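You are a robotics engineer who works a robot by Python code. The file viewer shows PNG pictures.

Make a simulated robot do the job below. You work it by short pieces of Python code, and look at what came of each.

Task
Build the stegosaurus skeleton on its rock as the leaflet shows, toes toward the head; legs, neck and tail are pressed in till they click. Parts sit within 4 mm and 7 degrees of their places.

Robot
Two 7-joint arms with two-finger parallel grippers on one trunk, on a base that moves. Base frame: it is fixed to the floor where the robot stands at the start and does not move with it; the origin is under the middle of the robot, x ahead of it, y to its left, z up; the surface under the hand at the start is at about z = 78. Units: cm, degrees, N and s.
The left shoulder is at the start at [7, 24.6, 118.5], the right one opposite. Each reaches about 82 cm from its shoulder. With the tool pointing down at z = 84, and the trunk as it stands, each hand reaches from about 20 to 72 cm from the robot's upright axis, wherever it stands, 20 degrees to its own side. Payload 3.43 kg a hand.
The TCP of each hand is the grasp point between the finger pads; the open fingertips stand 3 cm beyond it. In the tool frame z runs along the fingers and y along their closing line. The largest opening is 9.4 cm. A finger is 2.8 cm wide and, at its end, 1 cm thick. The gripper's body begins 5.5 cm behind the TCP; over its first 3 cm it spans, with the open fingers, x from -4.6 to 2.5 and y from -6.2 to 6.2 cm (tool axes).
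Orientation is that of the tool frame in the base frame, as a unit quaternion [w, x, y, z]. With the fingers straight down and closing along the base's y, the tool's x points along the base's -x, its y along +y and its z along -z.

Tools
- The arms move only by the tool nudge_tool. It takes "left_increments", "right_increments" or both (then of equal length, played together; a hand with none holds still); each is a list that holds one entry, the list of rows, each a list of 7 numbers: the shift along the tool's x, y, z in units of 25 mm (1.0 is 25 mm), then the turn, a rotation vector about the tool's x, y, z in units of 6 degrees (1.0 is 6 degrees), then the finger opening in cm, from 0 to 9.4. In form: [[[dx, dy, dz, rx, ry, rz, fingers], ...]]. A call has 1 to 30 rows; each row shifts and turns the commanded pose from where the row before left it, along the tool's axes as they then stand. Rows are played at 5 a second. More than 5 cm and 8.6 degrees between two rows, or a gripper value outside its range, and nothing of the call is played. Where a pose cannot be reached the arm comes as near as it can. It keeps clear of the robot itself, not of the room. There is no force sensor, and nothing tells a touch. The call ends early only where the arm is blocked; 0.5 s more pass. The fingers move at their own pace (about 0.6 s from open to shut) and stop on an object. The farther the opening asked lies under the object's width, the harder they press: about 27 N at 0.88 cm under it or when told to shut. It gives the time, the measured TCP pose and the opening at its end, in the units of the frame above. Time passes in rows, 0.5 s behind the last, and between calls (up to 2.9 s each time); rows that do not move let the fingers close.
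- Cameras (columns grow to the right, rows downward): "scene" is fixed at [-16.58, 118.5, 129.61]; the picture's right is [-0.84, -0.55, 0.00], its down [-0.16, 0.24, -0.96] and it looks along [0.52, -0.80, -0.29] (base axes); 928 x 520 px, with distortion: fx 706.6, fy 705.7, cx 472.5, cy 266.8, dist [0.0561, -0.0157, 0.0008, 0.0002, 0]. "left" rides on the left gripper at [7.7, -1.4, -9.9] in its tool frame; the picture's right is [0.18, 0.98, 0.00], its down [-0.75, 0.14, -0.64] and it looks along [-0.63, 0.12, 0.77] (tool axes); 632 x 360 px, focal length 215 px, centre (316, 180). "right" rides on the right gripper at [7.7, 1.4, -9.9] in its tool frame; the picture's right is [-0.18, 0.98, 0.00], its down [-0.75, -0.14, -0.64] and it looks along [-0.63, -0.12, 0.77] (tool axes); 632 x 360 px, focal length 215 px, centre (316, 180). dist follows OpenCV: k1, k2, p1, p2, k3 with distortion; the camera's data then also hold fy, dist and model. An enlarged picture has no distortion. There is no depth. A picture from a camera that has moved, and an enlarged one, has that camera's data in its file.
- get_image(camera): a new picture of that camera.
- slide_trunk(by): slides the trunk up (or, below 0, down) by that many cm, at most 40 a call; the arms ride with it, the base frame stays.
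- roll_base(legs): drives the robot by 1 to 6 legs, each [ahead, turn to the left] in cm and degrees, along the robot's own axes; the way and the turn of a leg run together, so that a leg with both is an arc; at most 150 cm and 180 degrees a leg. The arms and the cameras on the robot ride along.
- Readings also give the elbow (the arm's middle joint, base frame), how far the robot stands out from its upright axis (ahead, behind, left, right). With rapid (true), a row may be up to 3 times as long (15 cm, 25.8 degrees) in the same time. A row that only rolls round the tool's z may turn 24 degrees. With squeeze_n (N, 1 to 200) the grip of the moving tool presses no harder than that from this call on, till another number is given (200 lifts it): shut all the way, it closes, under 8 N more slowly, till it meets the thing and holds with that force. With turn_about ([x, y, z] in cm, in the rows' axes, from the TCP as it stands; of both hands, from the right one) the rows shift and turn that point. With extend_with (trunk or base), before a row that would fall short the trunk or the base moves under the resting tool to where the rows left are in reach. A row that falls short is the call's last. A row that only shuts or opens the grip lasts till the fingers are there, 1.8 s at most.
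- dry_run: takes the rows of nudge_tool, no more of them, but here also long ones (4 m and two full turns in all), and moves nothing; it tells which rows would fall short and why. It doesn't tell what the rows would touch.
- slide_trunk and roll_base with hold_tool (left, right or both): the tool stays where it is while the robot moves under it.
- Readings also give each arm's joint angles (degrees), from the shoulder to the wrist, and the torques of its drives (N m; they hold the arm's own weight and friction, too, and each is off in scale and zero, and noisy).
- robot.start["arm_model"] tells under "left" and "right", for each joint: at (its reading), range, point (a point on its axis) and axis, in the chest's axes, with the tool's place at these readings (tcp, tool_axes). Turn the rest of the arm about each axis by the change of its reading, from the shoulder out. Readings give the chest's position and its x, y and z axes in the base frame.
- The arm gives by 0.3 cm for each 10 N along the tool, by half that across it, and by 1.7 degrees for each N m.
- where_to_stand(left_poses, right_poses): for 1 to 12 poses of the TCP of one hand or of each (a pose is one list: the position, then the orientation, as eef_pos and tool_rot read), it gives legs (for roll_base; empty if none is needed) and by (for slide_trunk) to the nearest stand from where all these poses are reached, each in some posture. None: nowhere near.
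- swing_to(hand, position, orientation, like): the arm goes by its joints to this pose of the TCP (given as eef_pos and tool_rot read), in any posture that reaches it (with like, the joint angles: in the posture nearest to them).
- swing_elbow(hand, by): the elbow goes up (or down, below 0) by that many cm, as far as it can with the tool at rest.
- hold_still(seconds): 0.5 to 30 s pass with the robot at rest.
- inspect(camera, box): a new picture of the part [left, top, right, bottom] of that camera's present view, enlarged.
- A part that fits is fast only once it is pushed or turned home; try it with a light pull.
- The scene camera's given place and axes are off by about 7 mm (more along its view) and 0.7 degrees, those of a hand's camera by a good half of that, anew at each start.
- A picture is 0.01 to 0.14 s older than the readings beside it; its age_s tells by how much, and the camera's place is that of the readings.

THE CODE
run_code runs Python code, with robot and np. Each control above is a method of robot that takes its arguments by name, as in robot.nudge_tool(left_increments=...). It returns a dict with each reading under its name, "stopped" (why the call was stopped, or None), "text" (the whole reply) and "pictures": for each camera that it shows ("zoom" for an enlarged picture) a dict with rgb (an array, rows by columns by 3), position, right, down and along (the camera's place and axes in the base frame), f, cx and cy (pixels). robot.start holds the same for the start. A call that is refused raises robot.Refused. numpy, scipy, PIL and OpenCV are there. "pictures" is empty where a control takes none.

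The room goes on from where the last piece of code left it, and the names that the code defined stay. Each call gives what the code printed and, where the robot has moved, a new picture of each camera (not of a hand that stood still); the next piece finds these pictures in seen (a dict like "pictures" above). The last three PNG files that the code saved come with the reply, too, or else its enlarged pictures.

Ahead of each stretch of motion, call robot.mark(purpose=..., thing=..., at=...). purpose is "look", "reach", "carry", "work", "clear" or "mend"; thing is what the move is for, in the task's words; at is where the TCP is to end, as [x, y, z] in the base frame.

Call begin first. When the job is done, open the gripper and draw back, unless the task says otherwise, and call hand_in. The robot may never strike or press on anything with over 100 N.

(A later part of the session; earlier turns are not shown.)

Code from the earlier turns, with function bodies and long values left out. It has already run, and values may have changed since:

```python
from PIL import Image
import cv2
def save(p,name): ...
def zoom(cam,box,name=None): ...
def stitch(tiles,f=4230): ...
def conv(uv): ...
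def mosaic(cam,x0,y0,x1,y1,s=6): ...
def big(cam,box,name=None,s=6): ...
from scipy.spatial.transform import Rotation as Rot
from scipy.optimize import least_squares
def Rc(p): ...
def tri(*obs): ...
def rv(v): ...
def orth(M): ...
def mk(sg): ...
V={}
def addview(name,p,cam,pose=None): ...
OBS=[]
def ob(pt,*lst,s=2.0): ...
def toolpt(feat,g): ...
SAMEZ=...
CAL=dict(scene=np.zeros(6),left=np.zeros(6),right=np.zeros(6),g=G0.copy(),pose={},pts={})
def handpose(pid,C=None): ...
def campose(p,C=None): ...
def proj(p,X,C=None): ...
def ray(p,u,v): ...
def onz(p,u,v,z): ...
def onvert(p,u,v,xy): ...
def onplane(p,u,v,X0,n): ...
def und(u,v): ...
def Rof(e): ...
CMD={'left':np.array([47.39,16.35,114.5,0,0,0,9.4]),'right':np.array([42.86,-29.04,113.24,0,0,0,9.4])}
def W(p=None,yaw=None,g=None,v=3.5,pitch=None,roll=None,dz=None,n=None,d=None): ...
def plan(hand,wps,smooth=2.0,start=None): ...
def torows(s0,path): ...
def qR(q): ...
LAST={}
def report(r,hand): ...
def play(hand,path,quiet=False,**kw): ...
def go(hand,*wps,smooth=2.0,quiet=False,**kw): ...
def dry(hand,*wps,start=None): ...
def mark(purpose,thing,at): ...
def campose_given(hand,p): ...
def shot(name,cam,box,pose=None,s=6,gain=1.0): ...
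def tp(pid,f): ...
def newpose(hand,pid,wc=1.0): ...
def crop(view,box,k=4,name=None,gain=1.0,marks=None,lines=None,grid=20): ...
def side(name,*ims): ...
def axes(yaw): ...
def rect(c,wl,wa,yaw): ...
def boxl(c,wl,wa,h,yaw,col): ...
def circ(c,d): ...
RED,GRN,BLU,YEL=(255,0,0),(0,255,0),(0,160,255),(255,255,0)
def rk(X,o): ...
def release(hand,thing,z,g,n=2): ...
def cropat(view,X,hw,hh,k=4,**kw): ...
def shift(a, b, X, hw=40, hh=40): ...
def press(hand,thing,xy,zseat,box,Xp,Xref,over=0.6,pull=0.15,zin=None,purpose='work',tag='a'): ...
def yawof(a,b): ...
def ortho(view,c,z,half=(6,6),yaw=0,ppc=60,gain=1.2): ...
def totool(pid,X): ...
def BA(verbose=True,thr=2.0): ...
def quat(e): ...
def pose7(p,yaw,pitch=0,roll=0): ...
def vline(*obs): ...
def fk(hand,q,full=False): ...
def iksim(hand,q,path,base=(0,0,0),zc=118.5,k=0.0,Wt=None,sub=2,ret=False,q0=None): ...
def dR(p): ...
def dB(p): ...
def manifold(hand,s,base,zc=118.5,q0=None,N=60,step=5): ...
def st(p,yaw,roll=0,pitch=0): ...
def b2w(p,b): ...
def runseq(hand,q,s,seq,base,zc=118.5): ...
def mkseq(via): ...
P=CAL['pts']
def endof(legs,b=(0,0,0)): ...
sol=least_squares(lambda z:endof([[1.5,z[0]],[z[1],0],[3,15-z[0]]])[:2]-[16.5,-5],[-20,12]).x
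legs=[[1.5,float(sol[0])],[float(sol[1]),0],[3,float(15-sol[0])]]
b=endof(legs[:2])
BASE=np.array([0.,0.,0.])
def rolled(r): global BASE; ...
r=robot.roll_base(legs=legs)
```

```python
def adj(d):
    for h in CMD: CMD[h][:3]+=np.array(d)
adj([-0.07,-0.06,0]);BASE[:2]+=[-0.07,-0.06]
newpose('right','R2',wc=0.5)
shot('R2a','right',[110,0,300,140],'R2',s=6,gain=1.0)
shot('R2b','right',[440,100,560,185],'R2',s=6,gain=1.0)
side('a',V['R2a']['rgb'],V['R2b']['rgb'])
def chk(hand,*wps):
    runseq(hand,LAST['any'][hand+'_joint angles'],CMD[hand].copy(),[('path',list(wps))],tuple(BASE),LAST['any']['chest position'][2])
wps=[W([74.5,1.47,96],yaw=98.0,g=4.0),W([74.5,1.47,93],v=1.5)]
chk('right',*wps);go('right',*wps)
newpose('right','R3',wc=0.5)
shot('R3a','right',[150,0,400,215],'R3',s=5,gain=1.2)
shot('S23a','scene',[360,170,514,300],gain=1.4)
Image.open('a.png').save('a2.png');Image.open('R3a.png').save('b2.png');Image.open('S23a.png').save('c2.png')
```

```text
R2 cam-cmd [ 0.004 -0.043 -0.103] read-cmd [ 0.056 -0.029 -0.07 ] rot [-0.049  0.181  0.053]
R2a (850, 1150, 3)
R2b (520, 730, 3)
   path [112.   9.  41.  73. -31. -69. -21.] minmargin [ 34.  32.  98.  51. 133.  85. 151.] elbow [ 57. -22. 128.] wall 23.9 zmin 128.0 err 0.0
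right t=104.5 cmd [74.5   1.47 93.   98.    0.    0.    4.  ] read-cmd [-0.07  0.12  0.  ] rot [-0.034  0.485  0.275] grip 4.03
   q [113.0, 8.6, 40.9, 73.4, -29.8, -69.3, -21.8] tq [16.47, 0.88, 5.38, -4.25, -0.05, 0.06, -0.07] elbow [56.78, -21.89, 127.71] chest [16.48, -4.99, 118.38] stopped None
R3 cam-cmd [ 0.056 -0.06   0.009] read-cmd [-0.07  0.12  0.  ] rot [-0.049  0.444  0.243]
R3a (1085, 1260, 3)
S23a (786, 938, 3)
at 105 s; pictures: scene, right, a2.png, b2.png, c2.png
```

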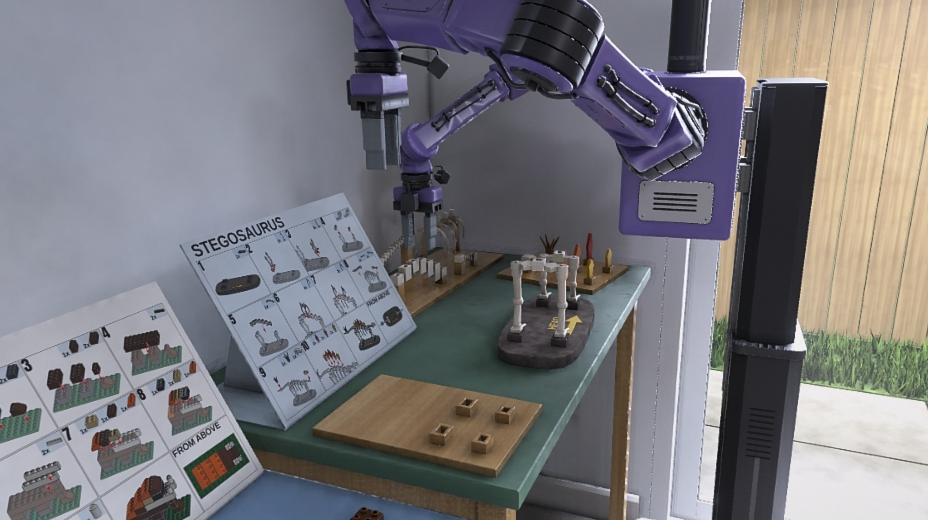

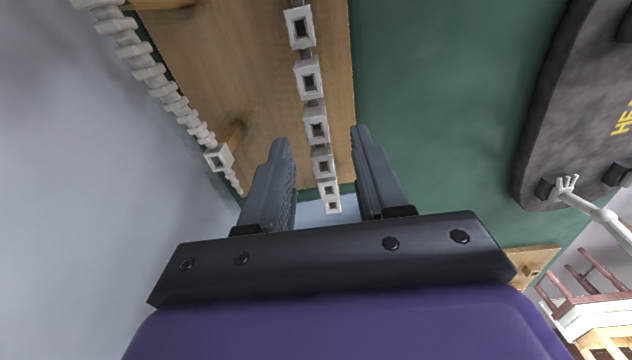

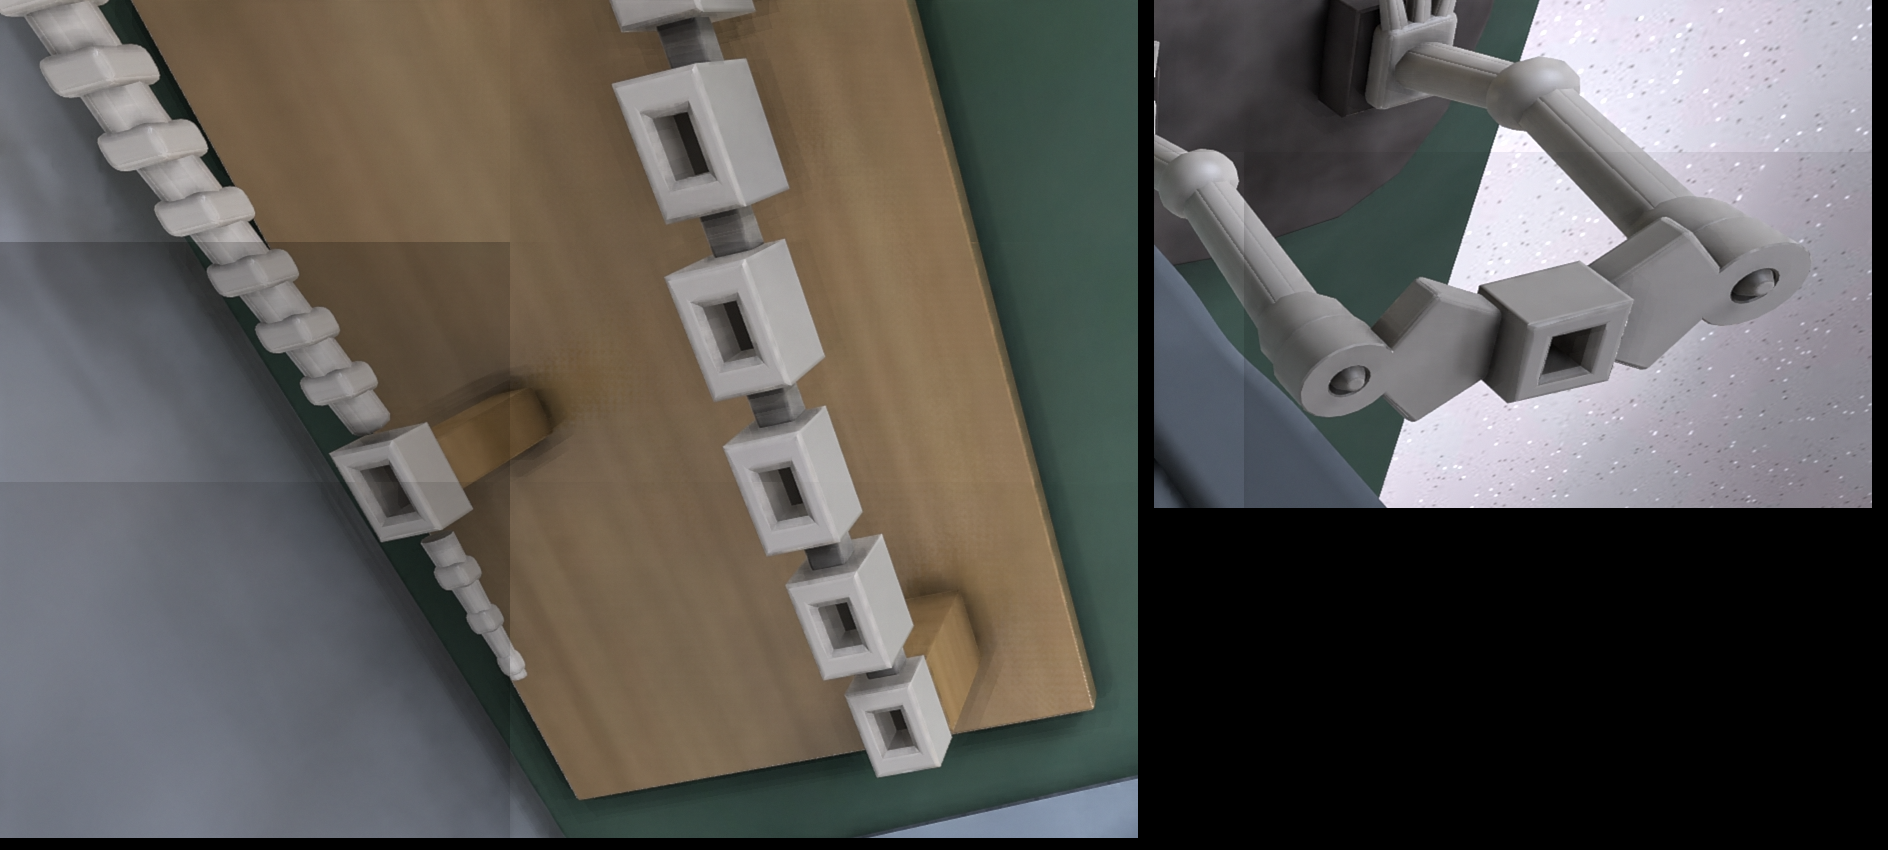

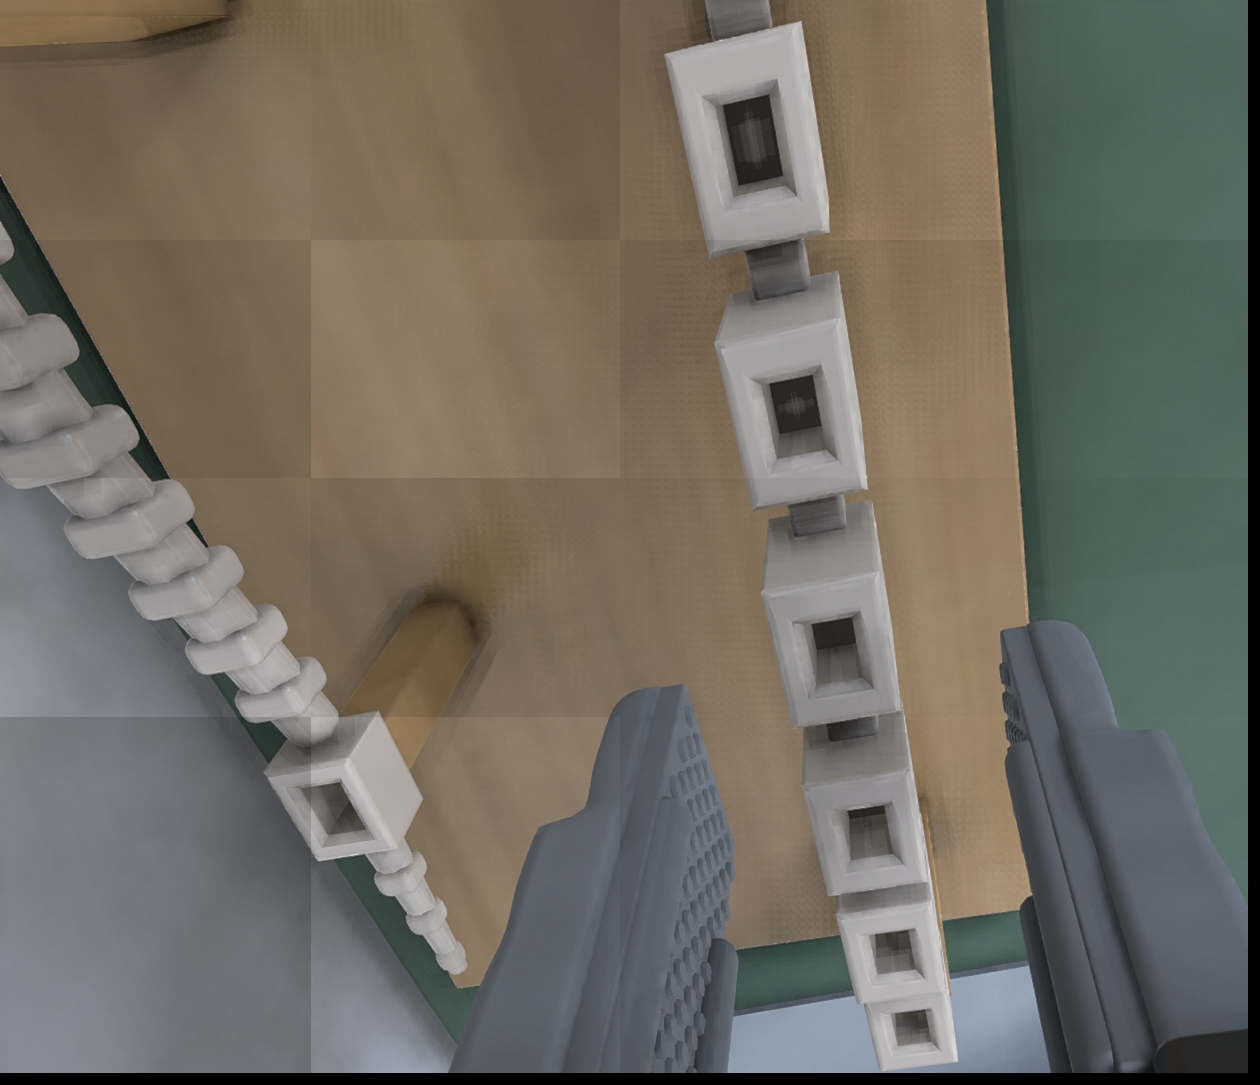

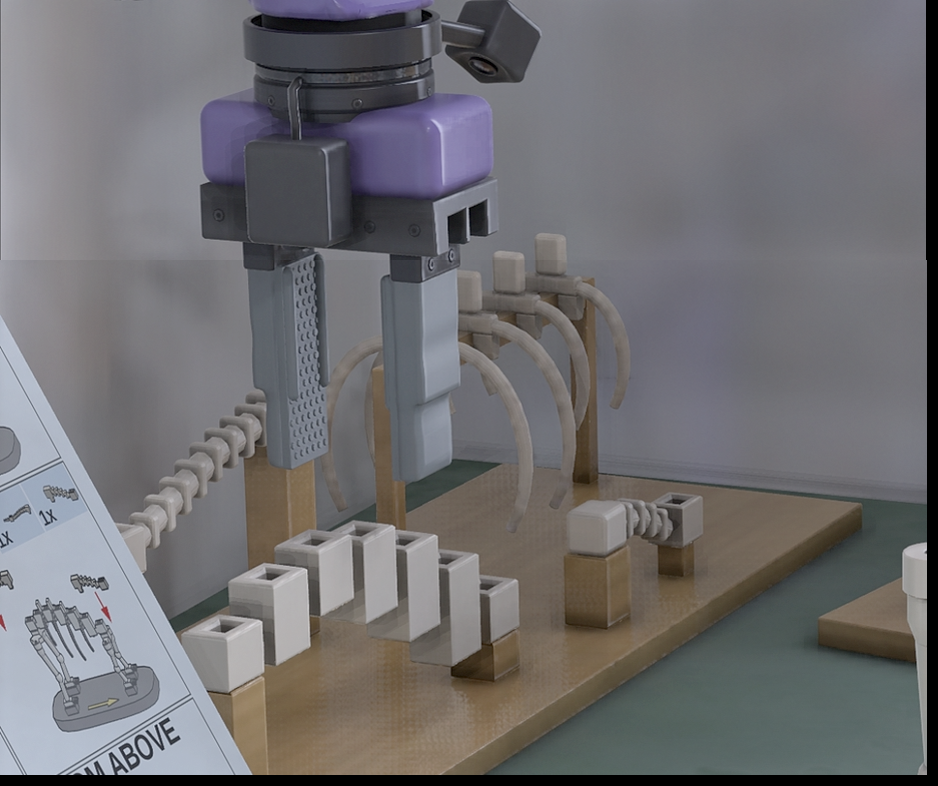

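```python
_toolpt=toolpt
def toolpt(feat,g):
    if feat[0]=='b': return _toolpt('s'+feat[1],g)*[-1,1,1]
    return _toolpt(feat,g)
for n,uv in dict(sp4=(677,143),sp3=(724,328),sp2=(778,492),sp1=(836,623),spH=(894,727),tailS=(381,492),T3b=(1093,708)).items(): ob(n,('R2a',*uv))
for n,uv in dict(pHF=(1354-1154,383),pHN=(1762-1154,290),hipS=(1573-1154,353)).items(): ob(n,('R2b',*uv))
for n,uv in dict(sp5=(749,145),sp4=(793,417),sp3=(833,651),sp2=(867,835),sp1=(893,952),spH=(913,1028),tailS=(330,812)).items(): ob(n,('R3a',*uv))
for f,uv in zip(['b1','b3','b4','f-f@4.03','f-n@4.03'],[(218,214),(370,227),(415,230),(290,468),(328,455)]): ob('T:R3:'+f,('S23a',*uv))
ob('T:R3:f-n@4.03',('R3a',685,686),s=3);ob('T:R3:f+n@4.03',('R3a',1002,632),s=3)
OBS[:]=[o for o in OBS if not (o[0]=='L0f' and o[1]=='tailS')]
BA();P=CAL['pts']
for n in ['spH','sp1','sp2','sp3','sp4','sp5','spF','tailR','tailS','hipS','shS']: print(n,P[n],CAL['sd']['pts'][n])
S5=np.array([P[n] for n in ['spH','sp1','sp2','sp3','sp4','sp5']]);k=np.polyfit(S5[:,1],S5[:,0],1);ysp=90-np.degrees(np.arctan(k[0]));print(ysp,np.polyval(k,S5[:,1])-S5[:,0])
print('pose-cmd',handpose('R3')[0]-CMD['right'][:3],handpose('R2')[0])
for n in ['spH','sp3','sp5']: print(n,totool('R3',P[n]))
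```

```text
rms 0.48046318700227214
scene [ 0.049 -0.002 -0.029 -0.009 -0.336  0.6  ] [0.097 0.123 0.119 0.038 0.045 0.042]
left [ 0.372  0.022 -0.448 -0.06   0.534  0.423] [0.025 0.012 0.095 0.065 0.051 0.052]
right [ 0.125 -0.293  0.096  0.204 -0.029 -0.071] [0.026 0.013 0.096 0.084 0.066 0.061]
g [ 3.945  2.163  2.432 -6.384  1.361  3.021  0.1  ] [0.012 0.009 0.02  0.095 0.015 0.093 0.013]
  out ('S23a', 'T:R3:f-n@4.03', 328, 455, 2.0) [-0.054 -4.497]
spH [73.283 10.928 86.466] [0.049 0.048 0.109]
sp1 [73.781  7.712 87.497] [0.047 0.045 0.108]
sp2 [74.234  4.578 87.888] [0.046 0.039 0.104]
sp3 [74.688  1.391 87.413] [0.048 0.041 0.108]
sp4 [75.116 -1.769 86.223] [0.049 0.04  0.109]
sp5 [75.552 -4.939 84.612] [0.052 0.043 0.112]
spF [75.937 -8.082 82.756] [0.098 0.058 0.129]
tailR [85.584 -7.703 89.337] [0.131 0.07  0.129]
tailS [83.896  4.456 86.78 ] [0.073 0.055 0.124]
hipS [39.022 13.376 95.52 ] [0.035 0.037 0.101]
shS [44.314 -5.128 91.678] [0.041 0.039 0.111]
98.10817729964906 [ 0.028 -0.012 -0.019 -0.019  0.003  0.019]
pose-cmd [-0.1    0.062 -0.007] [ 63.585   4.447 108.958]
spH [-9.457 -0.292  6.528]
sp3 [ 0.183 -0.31   5.577]
sp5 [ 6.572 -0.281  8.377]
at 105 s; pictures: none, as the robot has not moved
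```

```python
def goal(hand,pid,X):
    # commanded position that brings the TCP to X, allowing for the offset seen at pose pid
    return np.array(X,float)-(handpose(pid)[0]-CMD[hand][:3])
gp=goal('right','R3',[P['sp3'][0],P['sp3'][1],88.2]);print(gp)
mark('reach','spine',gp)
go('right',W([gp[0],gp[1],91],v=1.2,yaw=97.9),W(gp,v=1.1),quiet=True)
go('right',W(g=0,n=1),smooth=0)
newpose('right','R4')
shot('R4a','right',[270,0,375,215],'R4',s=6,gain=1.3)
shot('S24a','scene',[360,190,514,300],gain=1.4)
side('a',V['R4a']['rgb'],V['S24a']['rgb'])
```

```text
[74.789  1.328 88.207]
right t=107.2 cmd [74.789  1.328 88.207 97.9    0.     0.     0.   ] read-cmd [-0.039  0.112  0.063] rot [0.075 0.086 0.052] grip 1.76
   q [107.4, 6.7, 38.9, 70.0, -32.4, -64.2, -23.7] tq [17.23, 1.31, 5.41, -4.22, -0.04, 0.03, -0.04] elbow [57.38, -21.08, 124.97] chest [16.46, -4.99, 118.38] stopped None
R4 cam-cmd [ 0.029  0.093 -0.094] read-cmd [-0.039  0.112  0.063] rot [0.013 0.053 0.053]
R4a (1300, 642, 3)
S24a (667, 938, 3)
at 107 s; pictures: scene, right, R4a.png, S24a.png, a.png
```

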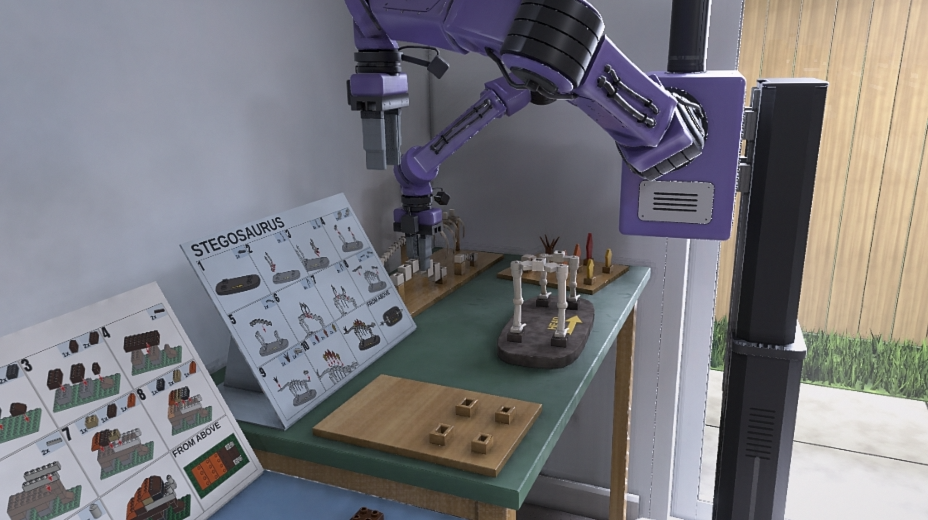

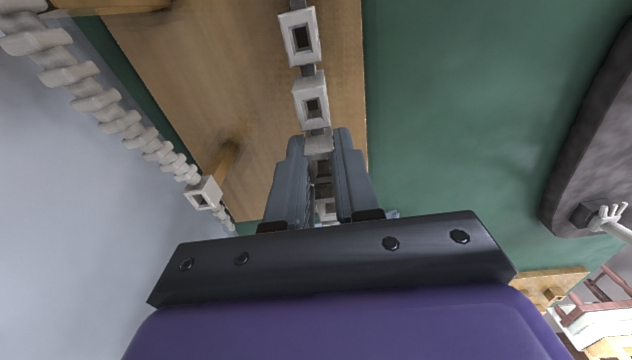

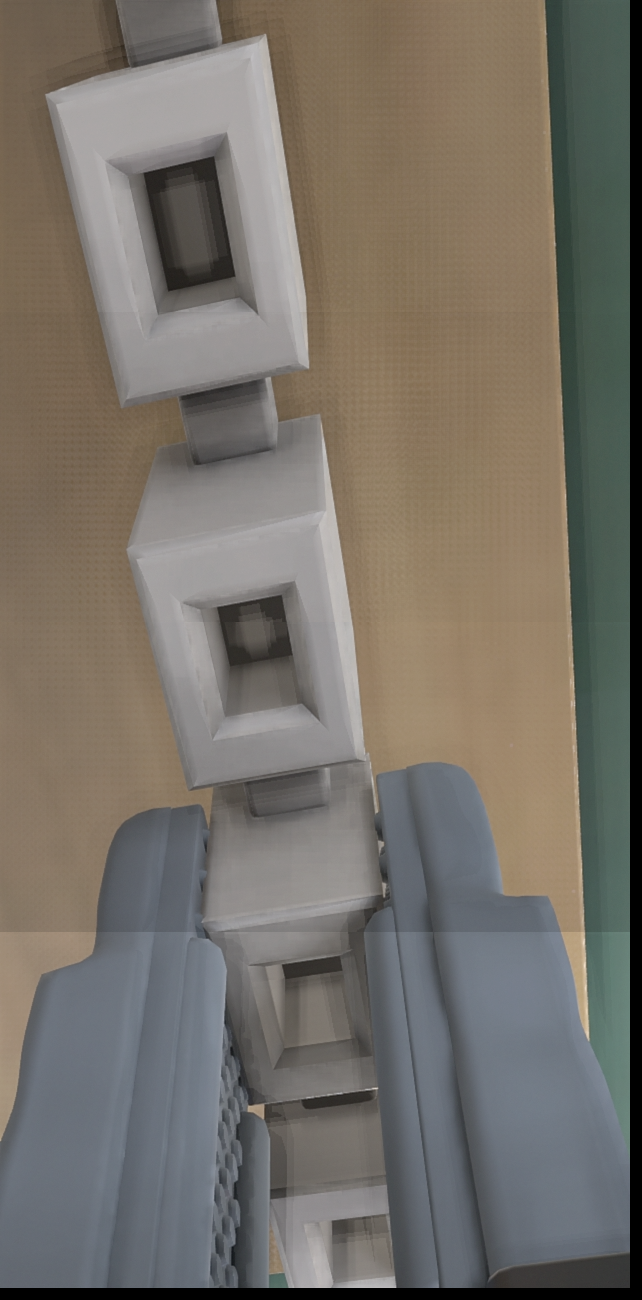

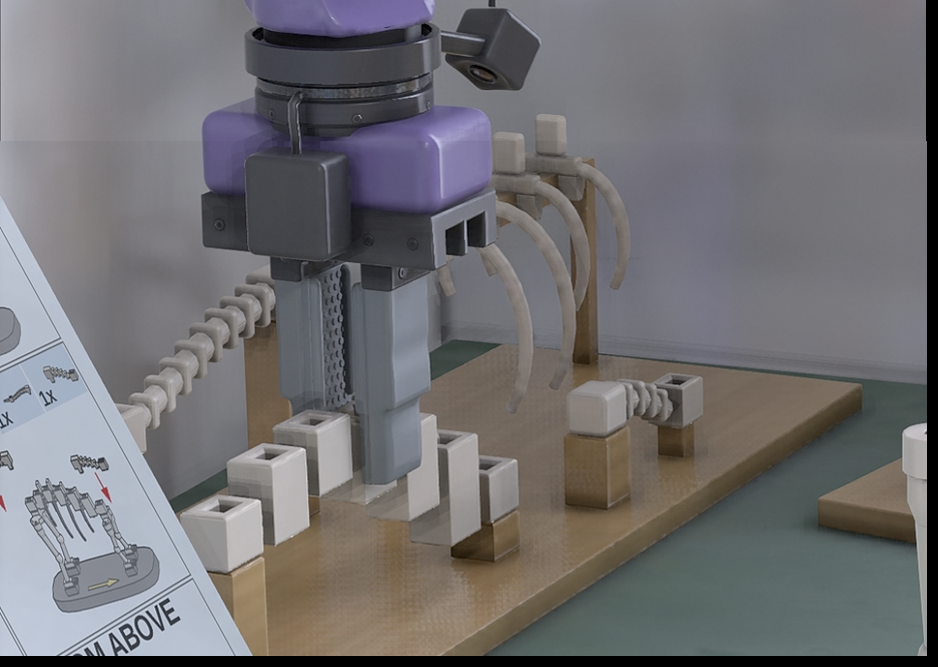

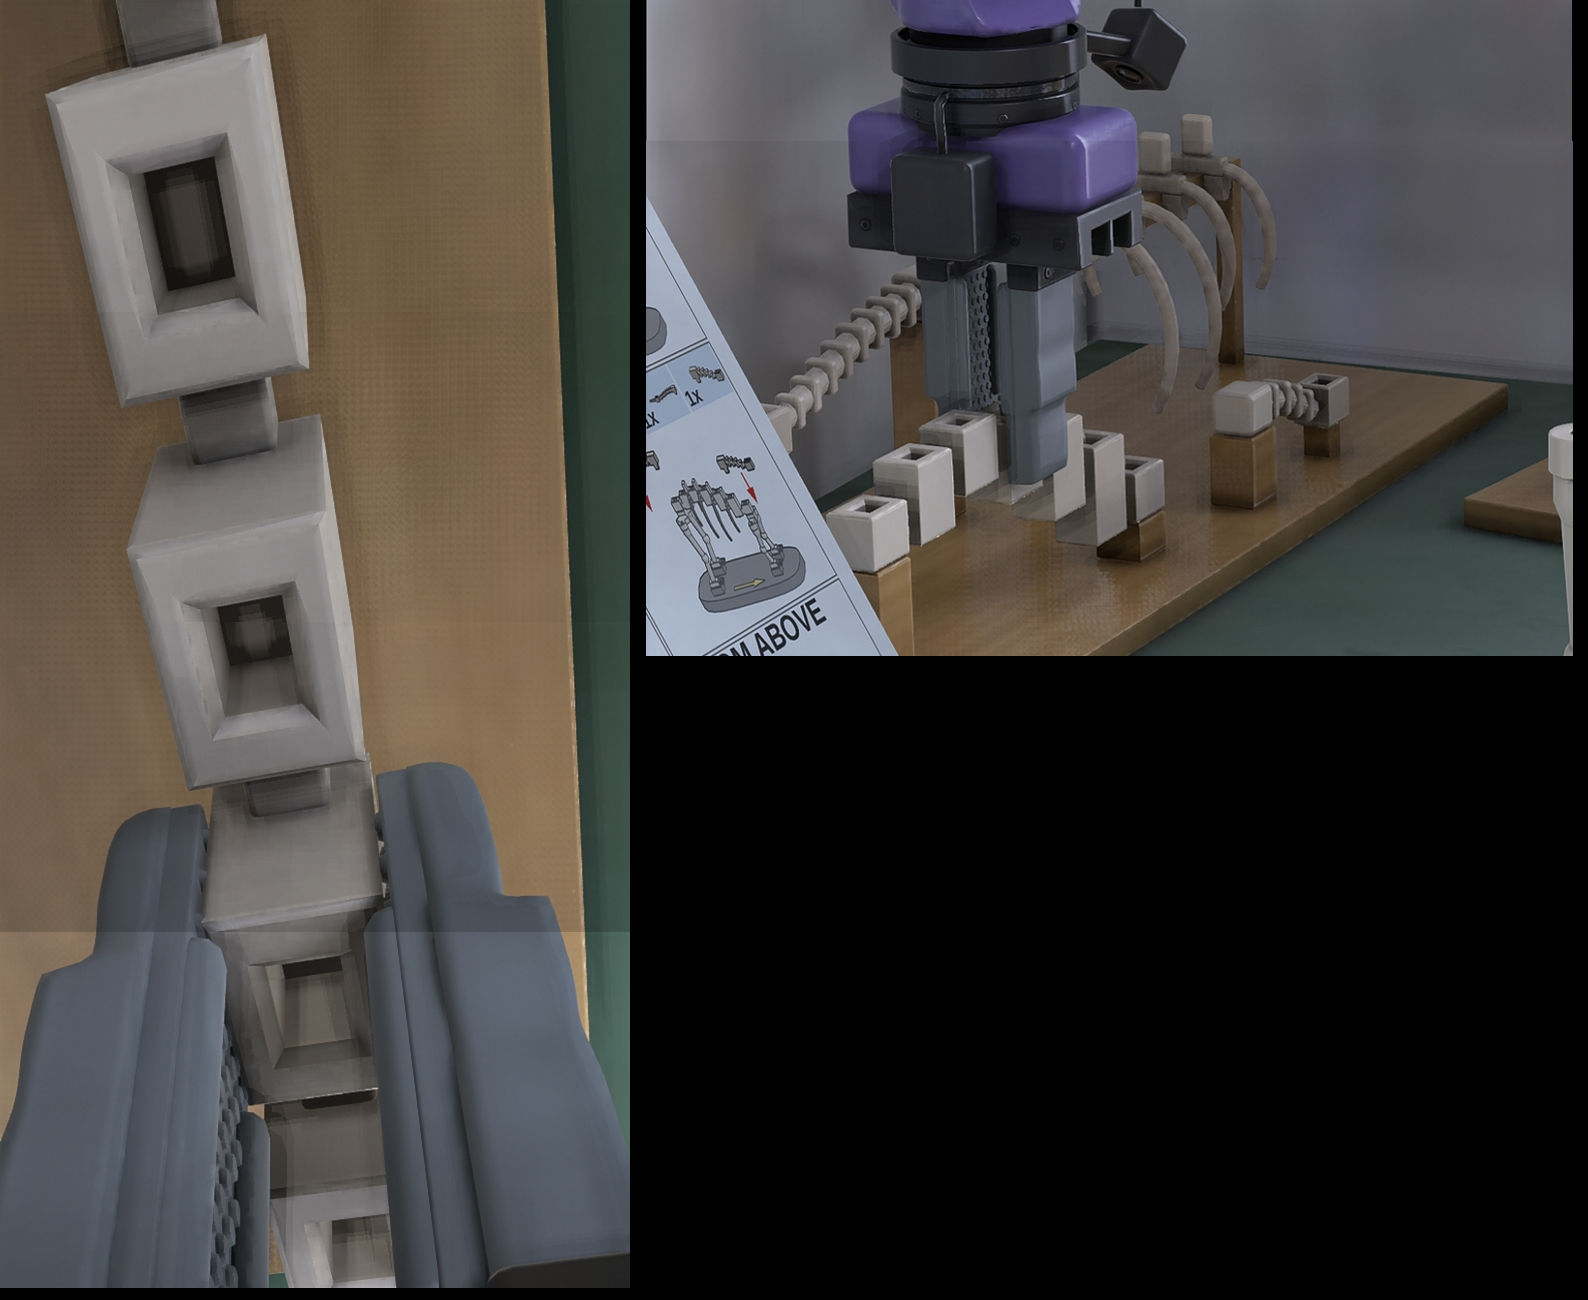

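```python
ts={n:totool('R4',onz(V['R4a'],*uv,P[n][2])) for n,uv in dict(sp5=(184,233),sp4=(250,657),sp3=(312,1013),sp2=(360,1250)).items()}
print(ts)
T4=np.array(list(ts.values()));k=np.polyfit(T4[:,0],T4[:,1],1);dy=np.degrees(np.arctan(k[0]));print(k,dy)
x3=np.mean(T4[:,0]-[6.4,3.2,0,-3.2]);print(x3)
YD=yawof(P['shS'],P['hipS'])[0];U,A=axes(YD-90);DC=(P['shS']+P['hipS'])/2
yw=YD+dy;Rm=Rof([yw,0,0]);tgt=np.array([DC[0],DC[1],0])-Rm@np.array([x3,k[1],0]);print(YD,yw,tgt)
wps=[W(dz=2,v=0.9),W(dz=6,v=2.2),W([62,1.5,103],yaw=yw,v=3),W([tgt[0],tgt[1],103.8],v=3),W([tgt[0],tgt[1],101.2],v=1.2)]
chk('right',*wps)
mark('carry','spine',[tgt[0],tgt[1],99.2])
go('right',*wps)
newpose('right','R5')
shot('R5a','right',[270,0,375,215],'R5',s=6,gain=1.3)
shot('S25a','scene',[470,170,624,300],gain=1.3)
```

```text
{'sp5': array([6.476, 0.015, 3.583]), 'sp4': array([ 3.282, -0.011,  1.973]), 'sp3': array([-0.026, -0.007,  0.784]), 'sp2': array([-3.111,  0.019,  0.31 ])}
[-0.     0.005] -0.02625942479702646
0.05516743115495175
105.959476347149 105.93321692235197 [41.657  4.178  0.   ]
   path [149.   0.  59. 126. -26. -52.   9.] minmargin [ 20.  23.  86.  18. 132.  93. 149.] elbow [ 45. -21. 143.] wall 22.4 zmin 125.0 err 0.0
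right t=111.8 cmd [ 41.657   4.178 101.2   105.933   0.      0.      0.   ] read-cmd [0.003 0.162 0.06 ] rot [-0.343  0.116 -0.246] grip 1.76
   q [148.5, 0.9, 59.9, 126.5, -26.4, -52.5, 9.8] tq [7.71, 5.4, 3.73, -4.45, -0.11, 0.01, -0.02] elbow [44.6, -20.71, 142.61] chest [16.47, -4.99, 118.42] stopped None
R5 cam-cmd [-0.013 -0.008  0.109] read-cmd [0.003 0.162 0.06 ] rot [-0.291  0.107 -0.231]
R5a (1300, 642, 3)
S25a (786, 938, 3)
at 112 s; pictures: scene, right, R5a.png, S25a.png
```

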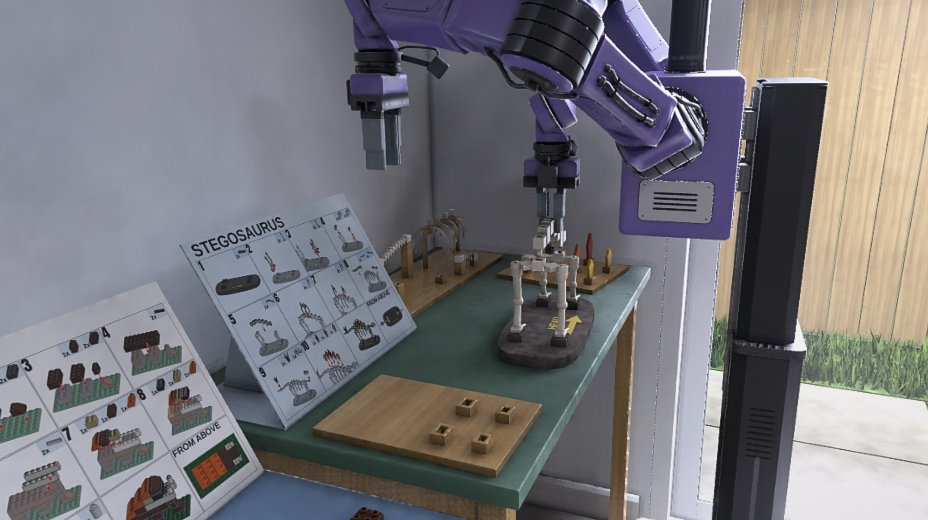

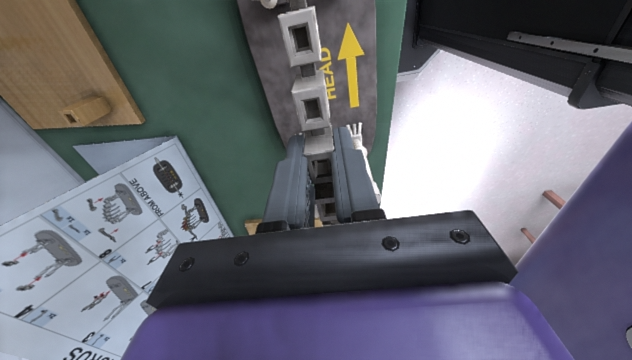

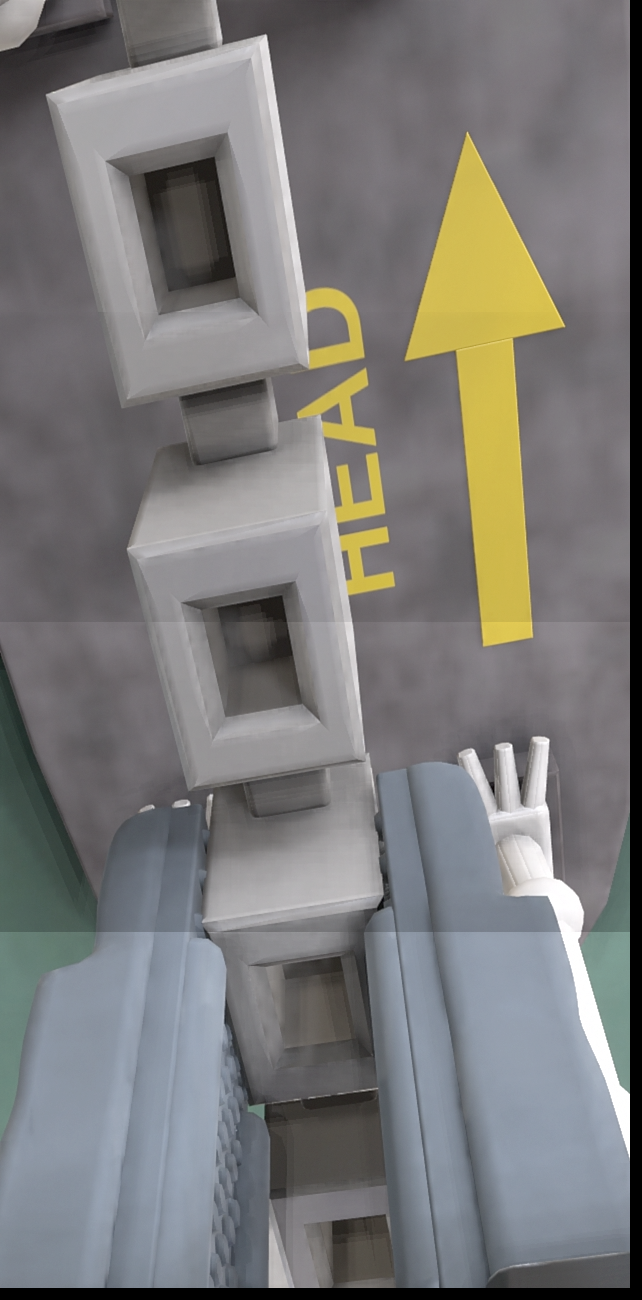

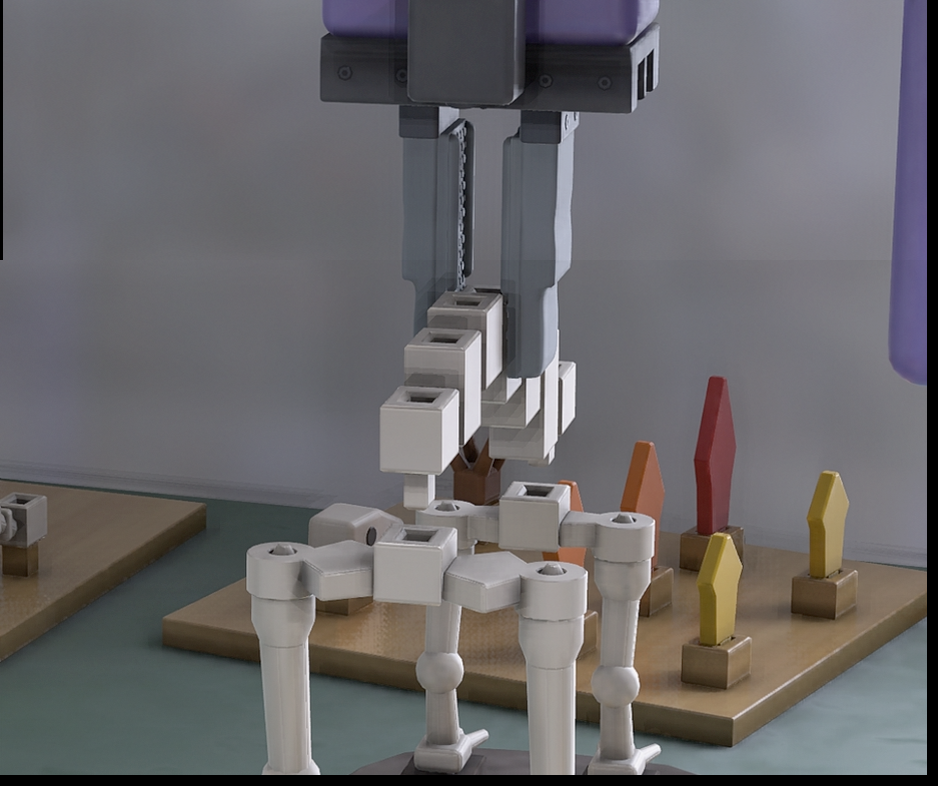

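```python
ob('aT',('R5a',467,131),('R1b',481,260),('L11b',739,35),('S_rock',638,181));ob('aL',('R5a',406,360),('R1b',477,396),('L11b',885,139),('S_rock',568,215))
ob('aR',('R5a',565,326),('R1b',574,335),('S_rock',672,225));ob('aB1',('R5a',484,646),('R1b',577,538));ob('aB2',('R5a',533,637),('R1b',608,520),('S_rock',607,296))
SAMEZ.append(['aT','aL','aR','aB1','aB2'])
for f,uv in zip(['b1','b2','b3','b4'],[(345,73),(402,75),(545,80),(605,82)]): ob('T:R5:'+f,('S25a',*uv))
OBS[:]=[o for o in OBS if not (o[0]=='S23a' and 'f-n' in o[1])]
BA();P=CAL['pts']
t,Rm=handpose('R5');print(t-CMD['right'][:3],np.degrees(Rot.from_matrix(Rm@Rof(CMD['right'][3:6]).T).as_rotvec()))
pegH=t+Rm@[x3-9.6,k[1],1.73+2.05+1.2];pegF=t+Rm@[x3+9.6,k[1],5.53+2.05+1.2]
print(rk(pegH,P['hipS']),rk(pegF,P['shS']))
ln=boxl(pegH+[0,0,1.2],0.75,1.0,1.2,YD-90,RED)+boxl(pegF+[0,0,1.2],0.75,1.0,1.2,YD-90,RED)+boxl(pegH+[0,0,3.25],2.0,2.2,2.05,YD-90,BLU)+boxl(pegF+[0,0,3.25],2.0,2.2,2.05,YD-90,BLU)+[(rect(P[n],1.2,1.4,YD-90),GRN) for n in ('hipS','shS')]+[(rect(P[n],2,2.2,YD-90),GRN) for n in ('hipS','shS')]
side('c',crop('S25a',[360,350,600,570],5,lines=ln))
```

```text
rms 0.47216338321499796
scene [ 0.05   0.015  0.025 -0.006 -0.34   0.608] [0.097 0.122 0.118 0.038 0.044 0.04 ]
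left [ 0.364  0.021 -0.44  -0.049  0.54   0.421] [0.025 0.012 0.095 0.064 0.051 0.051]
right [ 0.117 -0.297  0.105  0.206 -0.009 -0.091] [0.026 0.013 0.095 0.08  0.063 0.059]
g [ 3.943  2.162  2.426 -6.375  1.361  3.019  0.098] [0.012 0.009 0.019 0.095 0.015 0.093 0.013]
  out ('R1b', 'pHF', 515, 975, 2.0) [1.034 3.94 ]
[-0.077  0.071  0.144] [-0.27   0.12  -0.229]
[-0.033 -0.043  0.821] [-0.14  -0.098  0.949]
at 112 s; pictures: c.png
```

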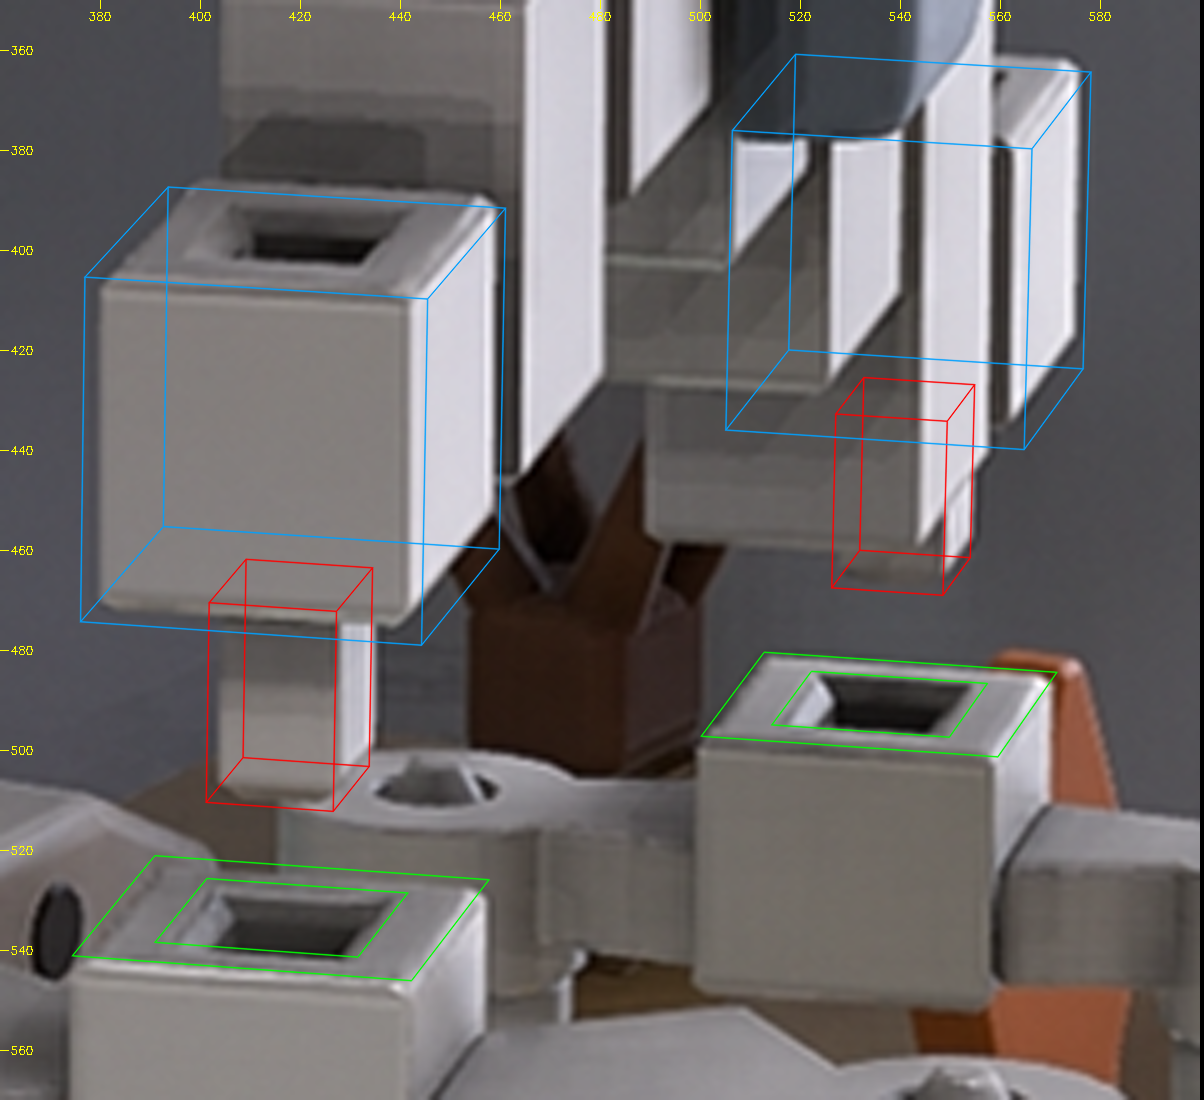

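```python
c=CMD['right'][:3]+0.14*U+0.07*A
go('right',W([c[0],c[1],100.7],yaw=CMD['right'][3]+0.3,pitch=-0.25,n=2),W([c[0],c[1],99.08],v=0.45),smooth=1)
shot('S26a','scene',[470,170,624,300],gain=1.3)
side('c',crop('S26a',[360,350,600,620],4))
```

```text
right t=113.7 cmd [ 41.811   4.15   99.08  106.233  -0.25    0.      0.   ] read-cmd [-0.011  0.05   0.07 ] rot [-0.057  0.365 -0.064] grip 1.76
   q [146.1, -1.2, 57.7, 126.7, -30.8, -48.3, 9.9] tq [7.98, 6.1, 4.42, -4.14, -0.16, -0.08, -0.08] elbow [45.52, -19.53, 141.36] chest [16.49, -5.02, 118.66] stopped None
S26a (786, 938, 3)
at 114 s; pictures: scene, right, S26a.png, c.png
```

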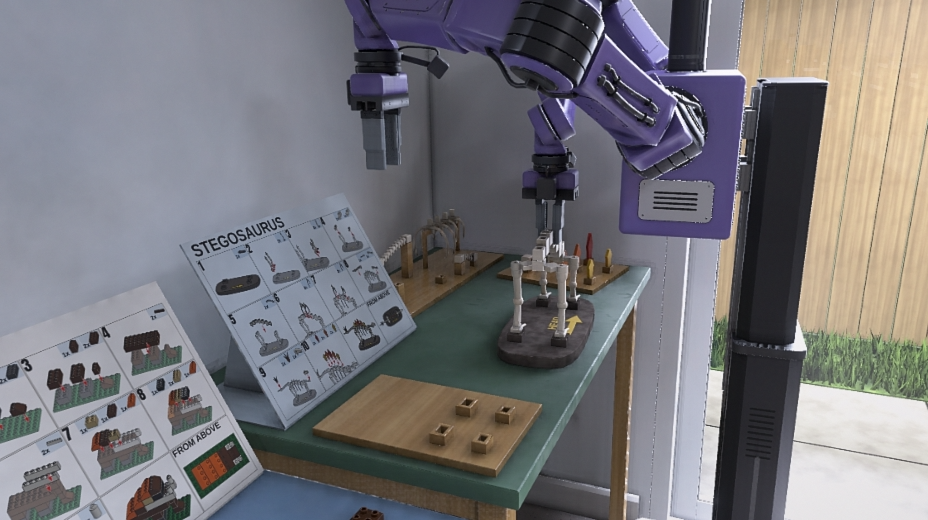

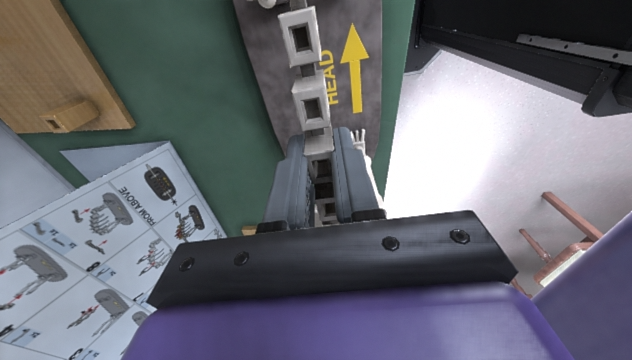

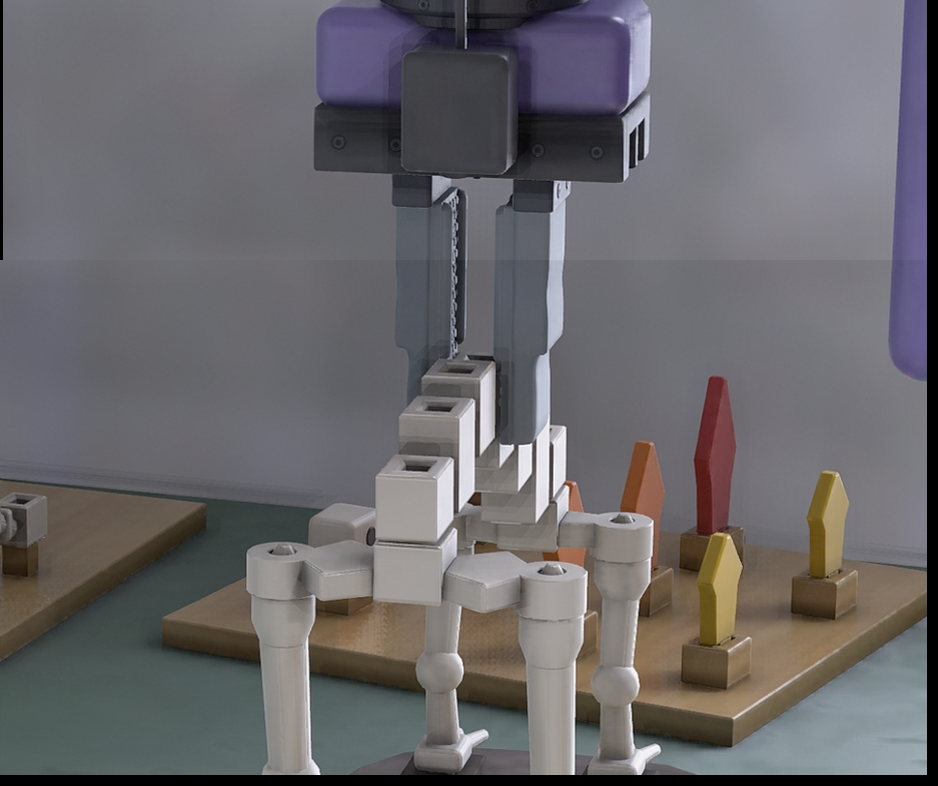

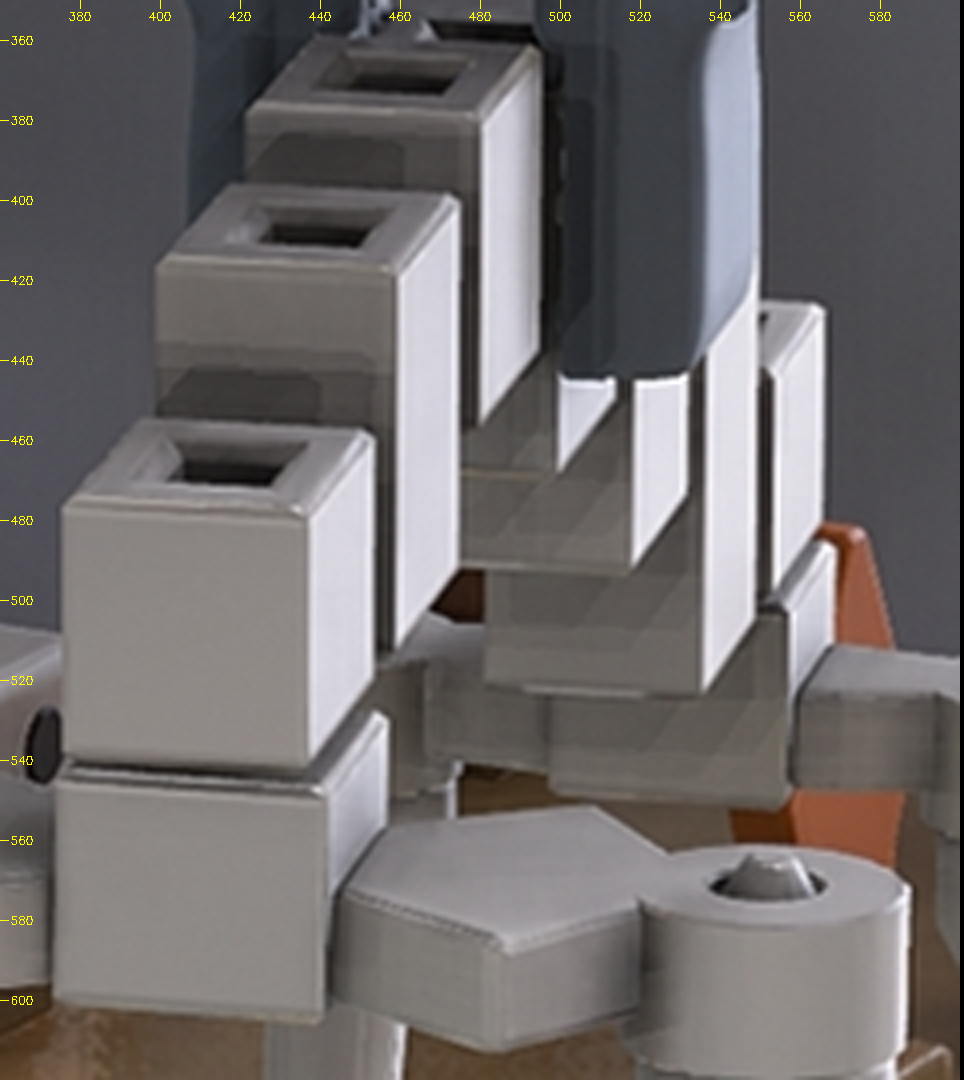

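```python
c=CMD['right'][:3].copy()
mark('clear','spine',[c[0],c[1],98.95])
go('right',W([c[0],c[1],98.95],n=1),W(g=3.4,n=2),smooth=0)
newpose('right','R6')
shot('R6a','right',[270,0,375,215],'R6',s=6,gain=1.3)
shot('S27a','scene',[470,170,624,300],gain=1.3)
# side views of the spine on its stand, in its own plane
def sideview(view,X0,yaw,a_rng,z_rng,ppc=50,gain=1.3,lat=0.0,along='A'):
    p=V[view];Uu,Aa=axes(yaw)
    D,Nn=(Aa,Uu) if along=='A' else (Uu,Aa)
    a=np.arange(a_rng[0],a_rng[1],1/ppc);z=np.arange(z_rng[1],z_rng[0],-1/ppc);aa,zz=np.meshgrid(a,z)
    X=np.array([X0[0],X0[1],0])+lat*Nn+aa[...,None]*D+zz[...,None]*np.array([0,0,1.])
    uv=(proj(p,X)-0.5).astype(np.float32);im=cv2.remap(p['rgb'],uv[...,0],uv[...,1],cv2.INTER_CUBIC)
    im=np.clip(255*(im/255.)**(1/gain),0,255).astype(np.uint8)
    for k in range(int(np.ceil(a_rng[0])),int(a_rng[1])+1):
        x=int((k-a_rng[0])*ppc);cv2.putText(im,str(k),(x+2,12),0,0.4,YEL,1)
        for m in range(int(np.ceil(z_rng[0])),int(z_rng[1])+1):
            y=int((z_rng[1]-m)*ppc);cv2.drawMarker(im,(x,y),RED,cv2.MARKER_CROSS,5,1)
            if k==int(np.ceil(a_rng[0])): cv2.putText(im,str(m),(2,y-2),0,0.4,YEL,1)
    return im
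Image.fromarray(np.vstack([sideview('L6b',P['sp3'],8.1,(-8,11.5),(80,89),ppc=70,lat=-0.4),sideview('R1a',P['sp3'],8.1,(-8,11.5),(80,89),ppc=70,lat=-0.4)])).save('a.png')
side('b',sideview('S_far',P['r1'],8.3,(-6,6),(81,92),ppc=70,along='U',gain=1.6),sideview('S_far',P['r4'],8.3,(-6,6),(81,92),ppc=70,along='U',gain=1.6))
side('c',crop('S27a',[360,350,600,620],4))
```

```text
right t=114.6 cmd [ 41.811   4.15   98.95  106.233  -0.25    0.      3.4  ] read-cmd [0.029 0.12  0.07 ] rot [-0.057  0.365 -0.064] grip 3.39
   q [146.0, -1.4, 57.7, 126.7, -31.1, -48.0, 10.0] tq [7.81, 6.05, 3.66, -4.24, 0.09, -0.13, -0.11] elbow [45.62, -19.6, 142.0] chest [16.51, -5.0, 118.66] stopped None
R6 cam-cmd [ 0.021 -0.067  0.02 ] read-cmd [0.029 0.12  0.07 ] rot [-0.097  0.36  -0.047]
R6a (1300, 642, 3)
S27a (786, 938, 3)
at 115 s; pictures: scene, right, a.png, b.png, c.png
```

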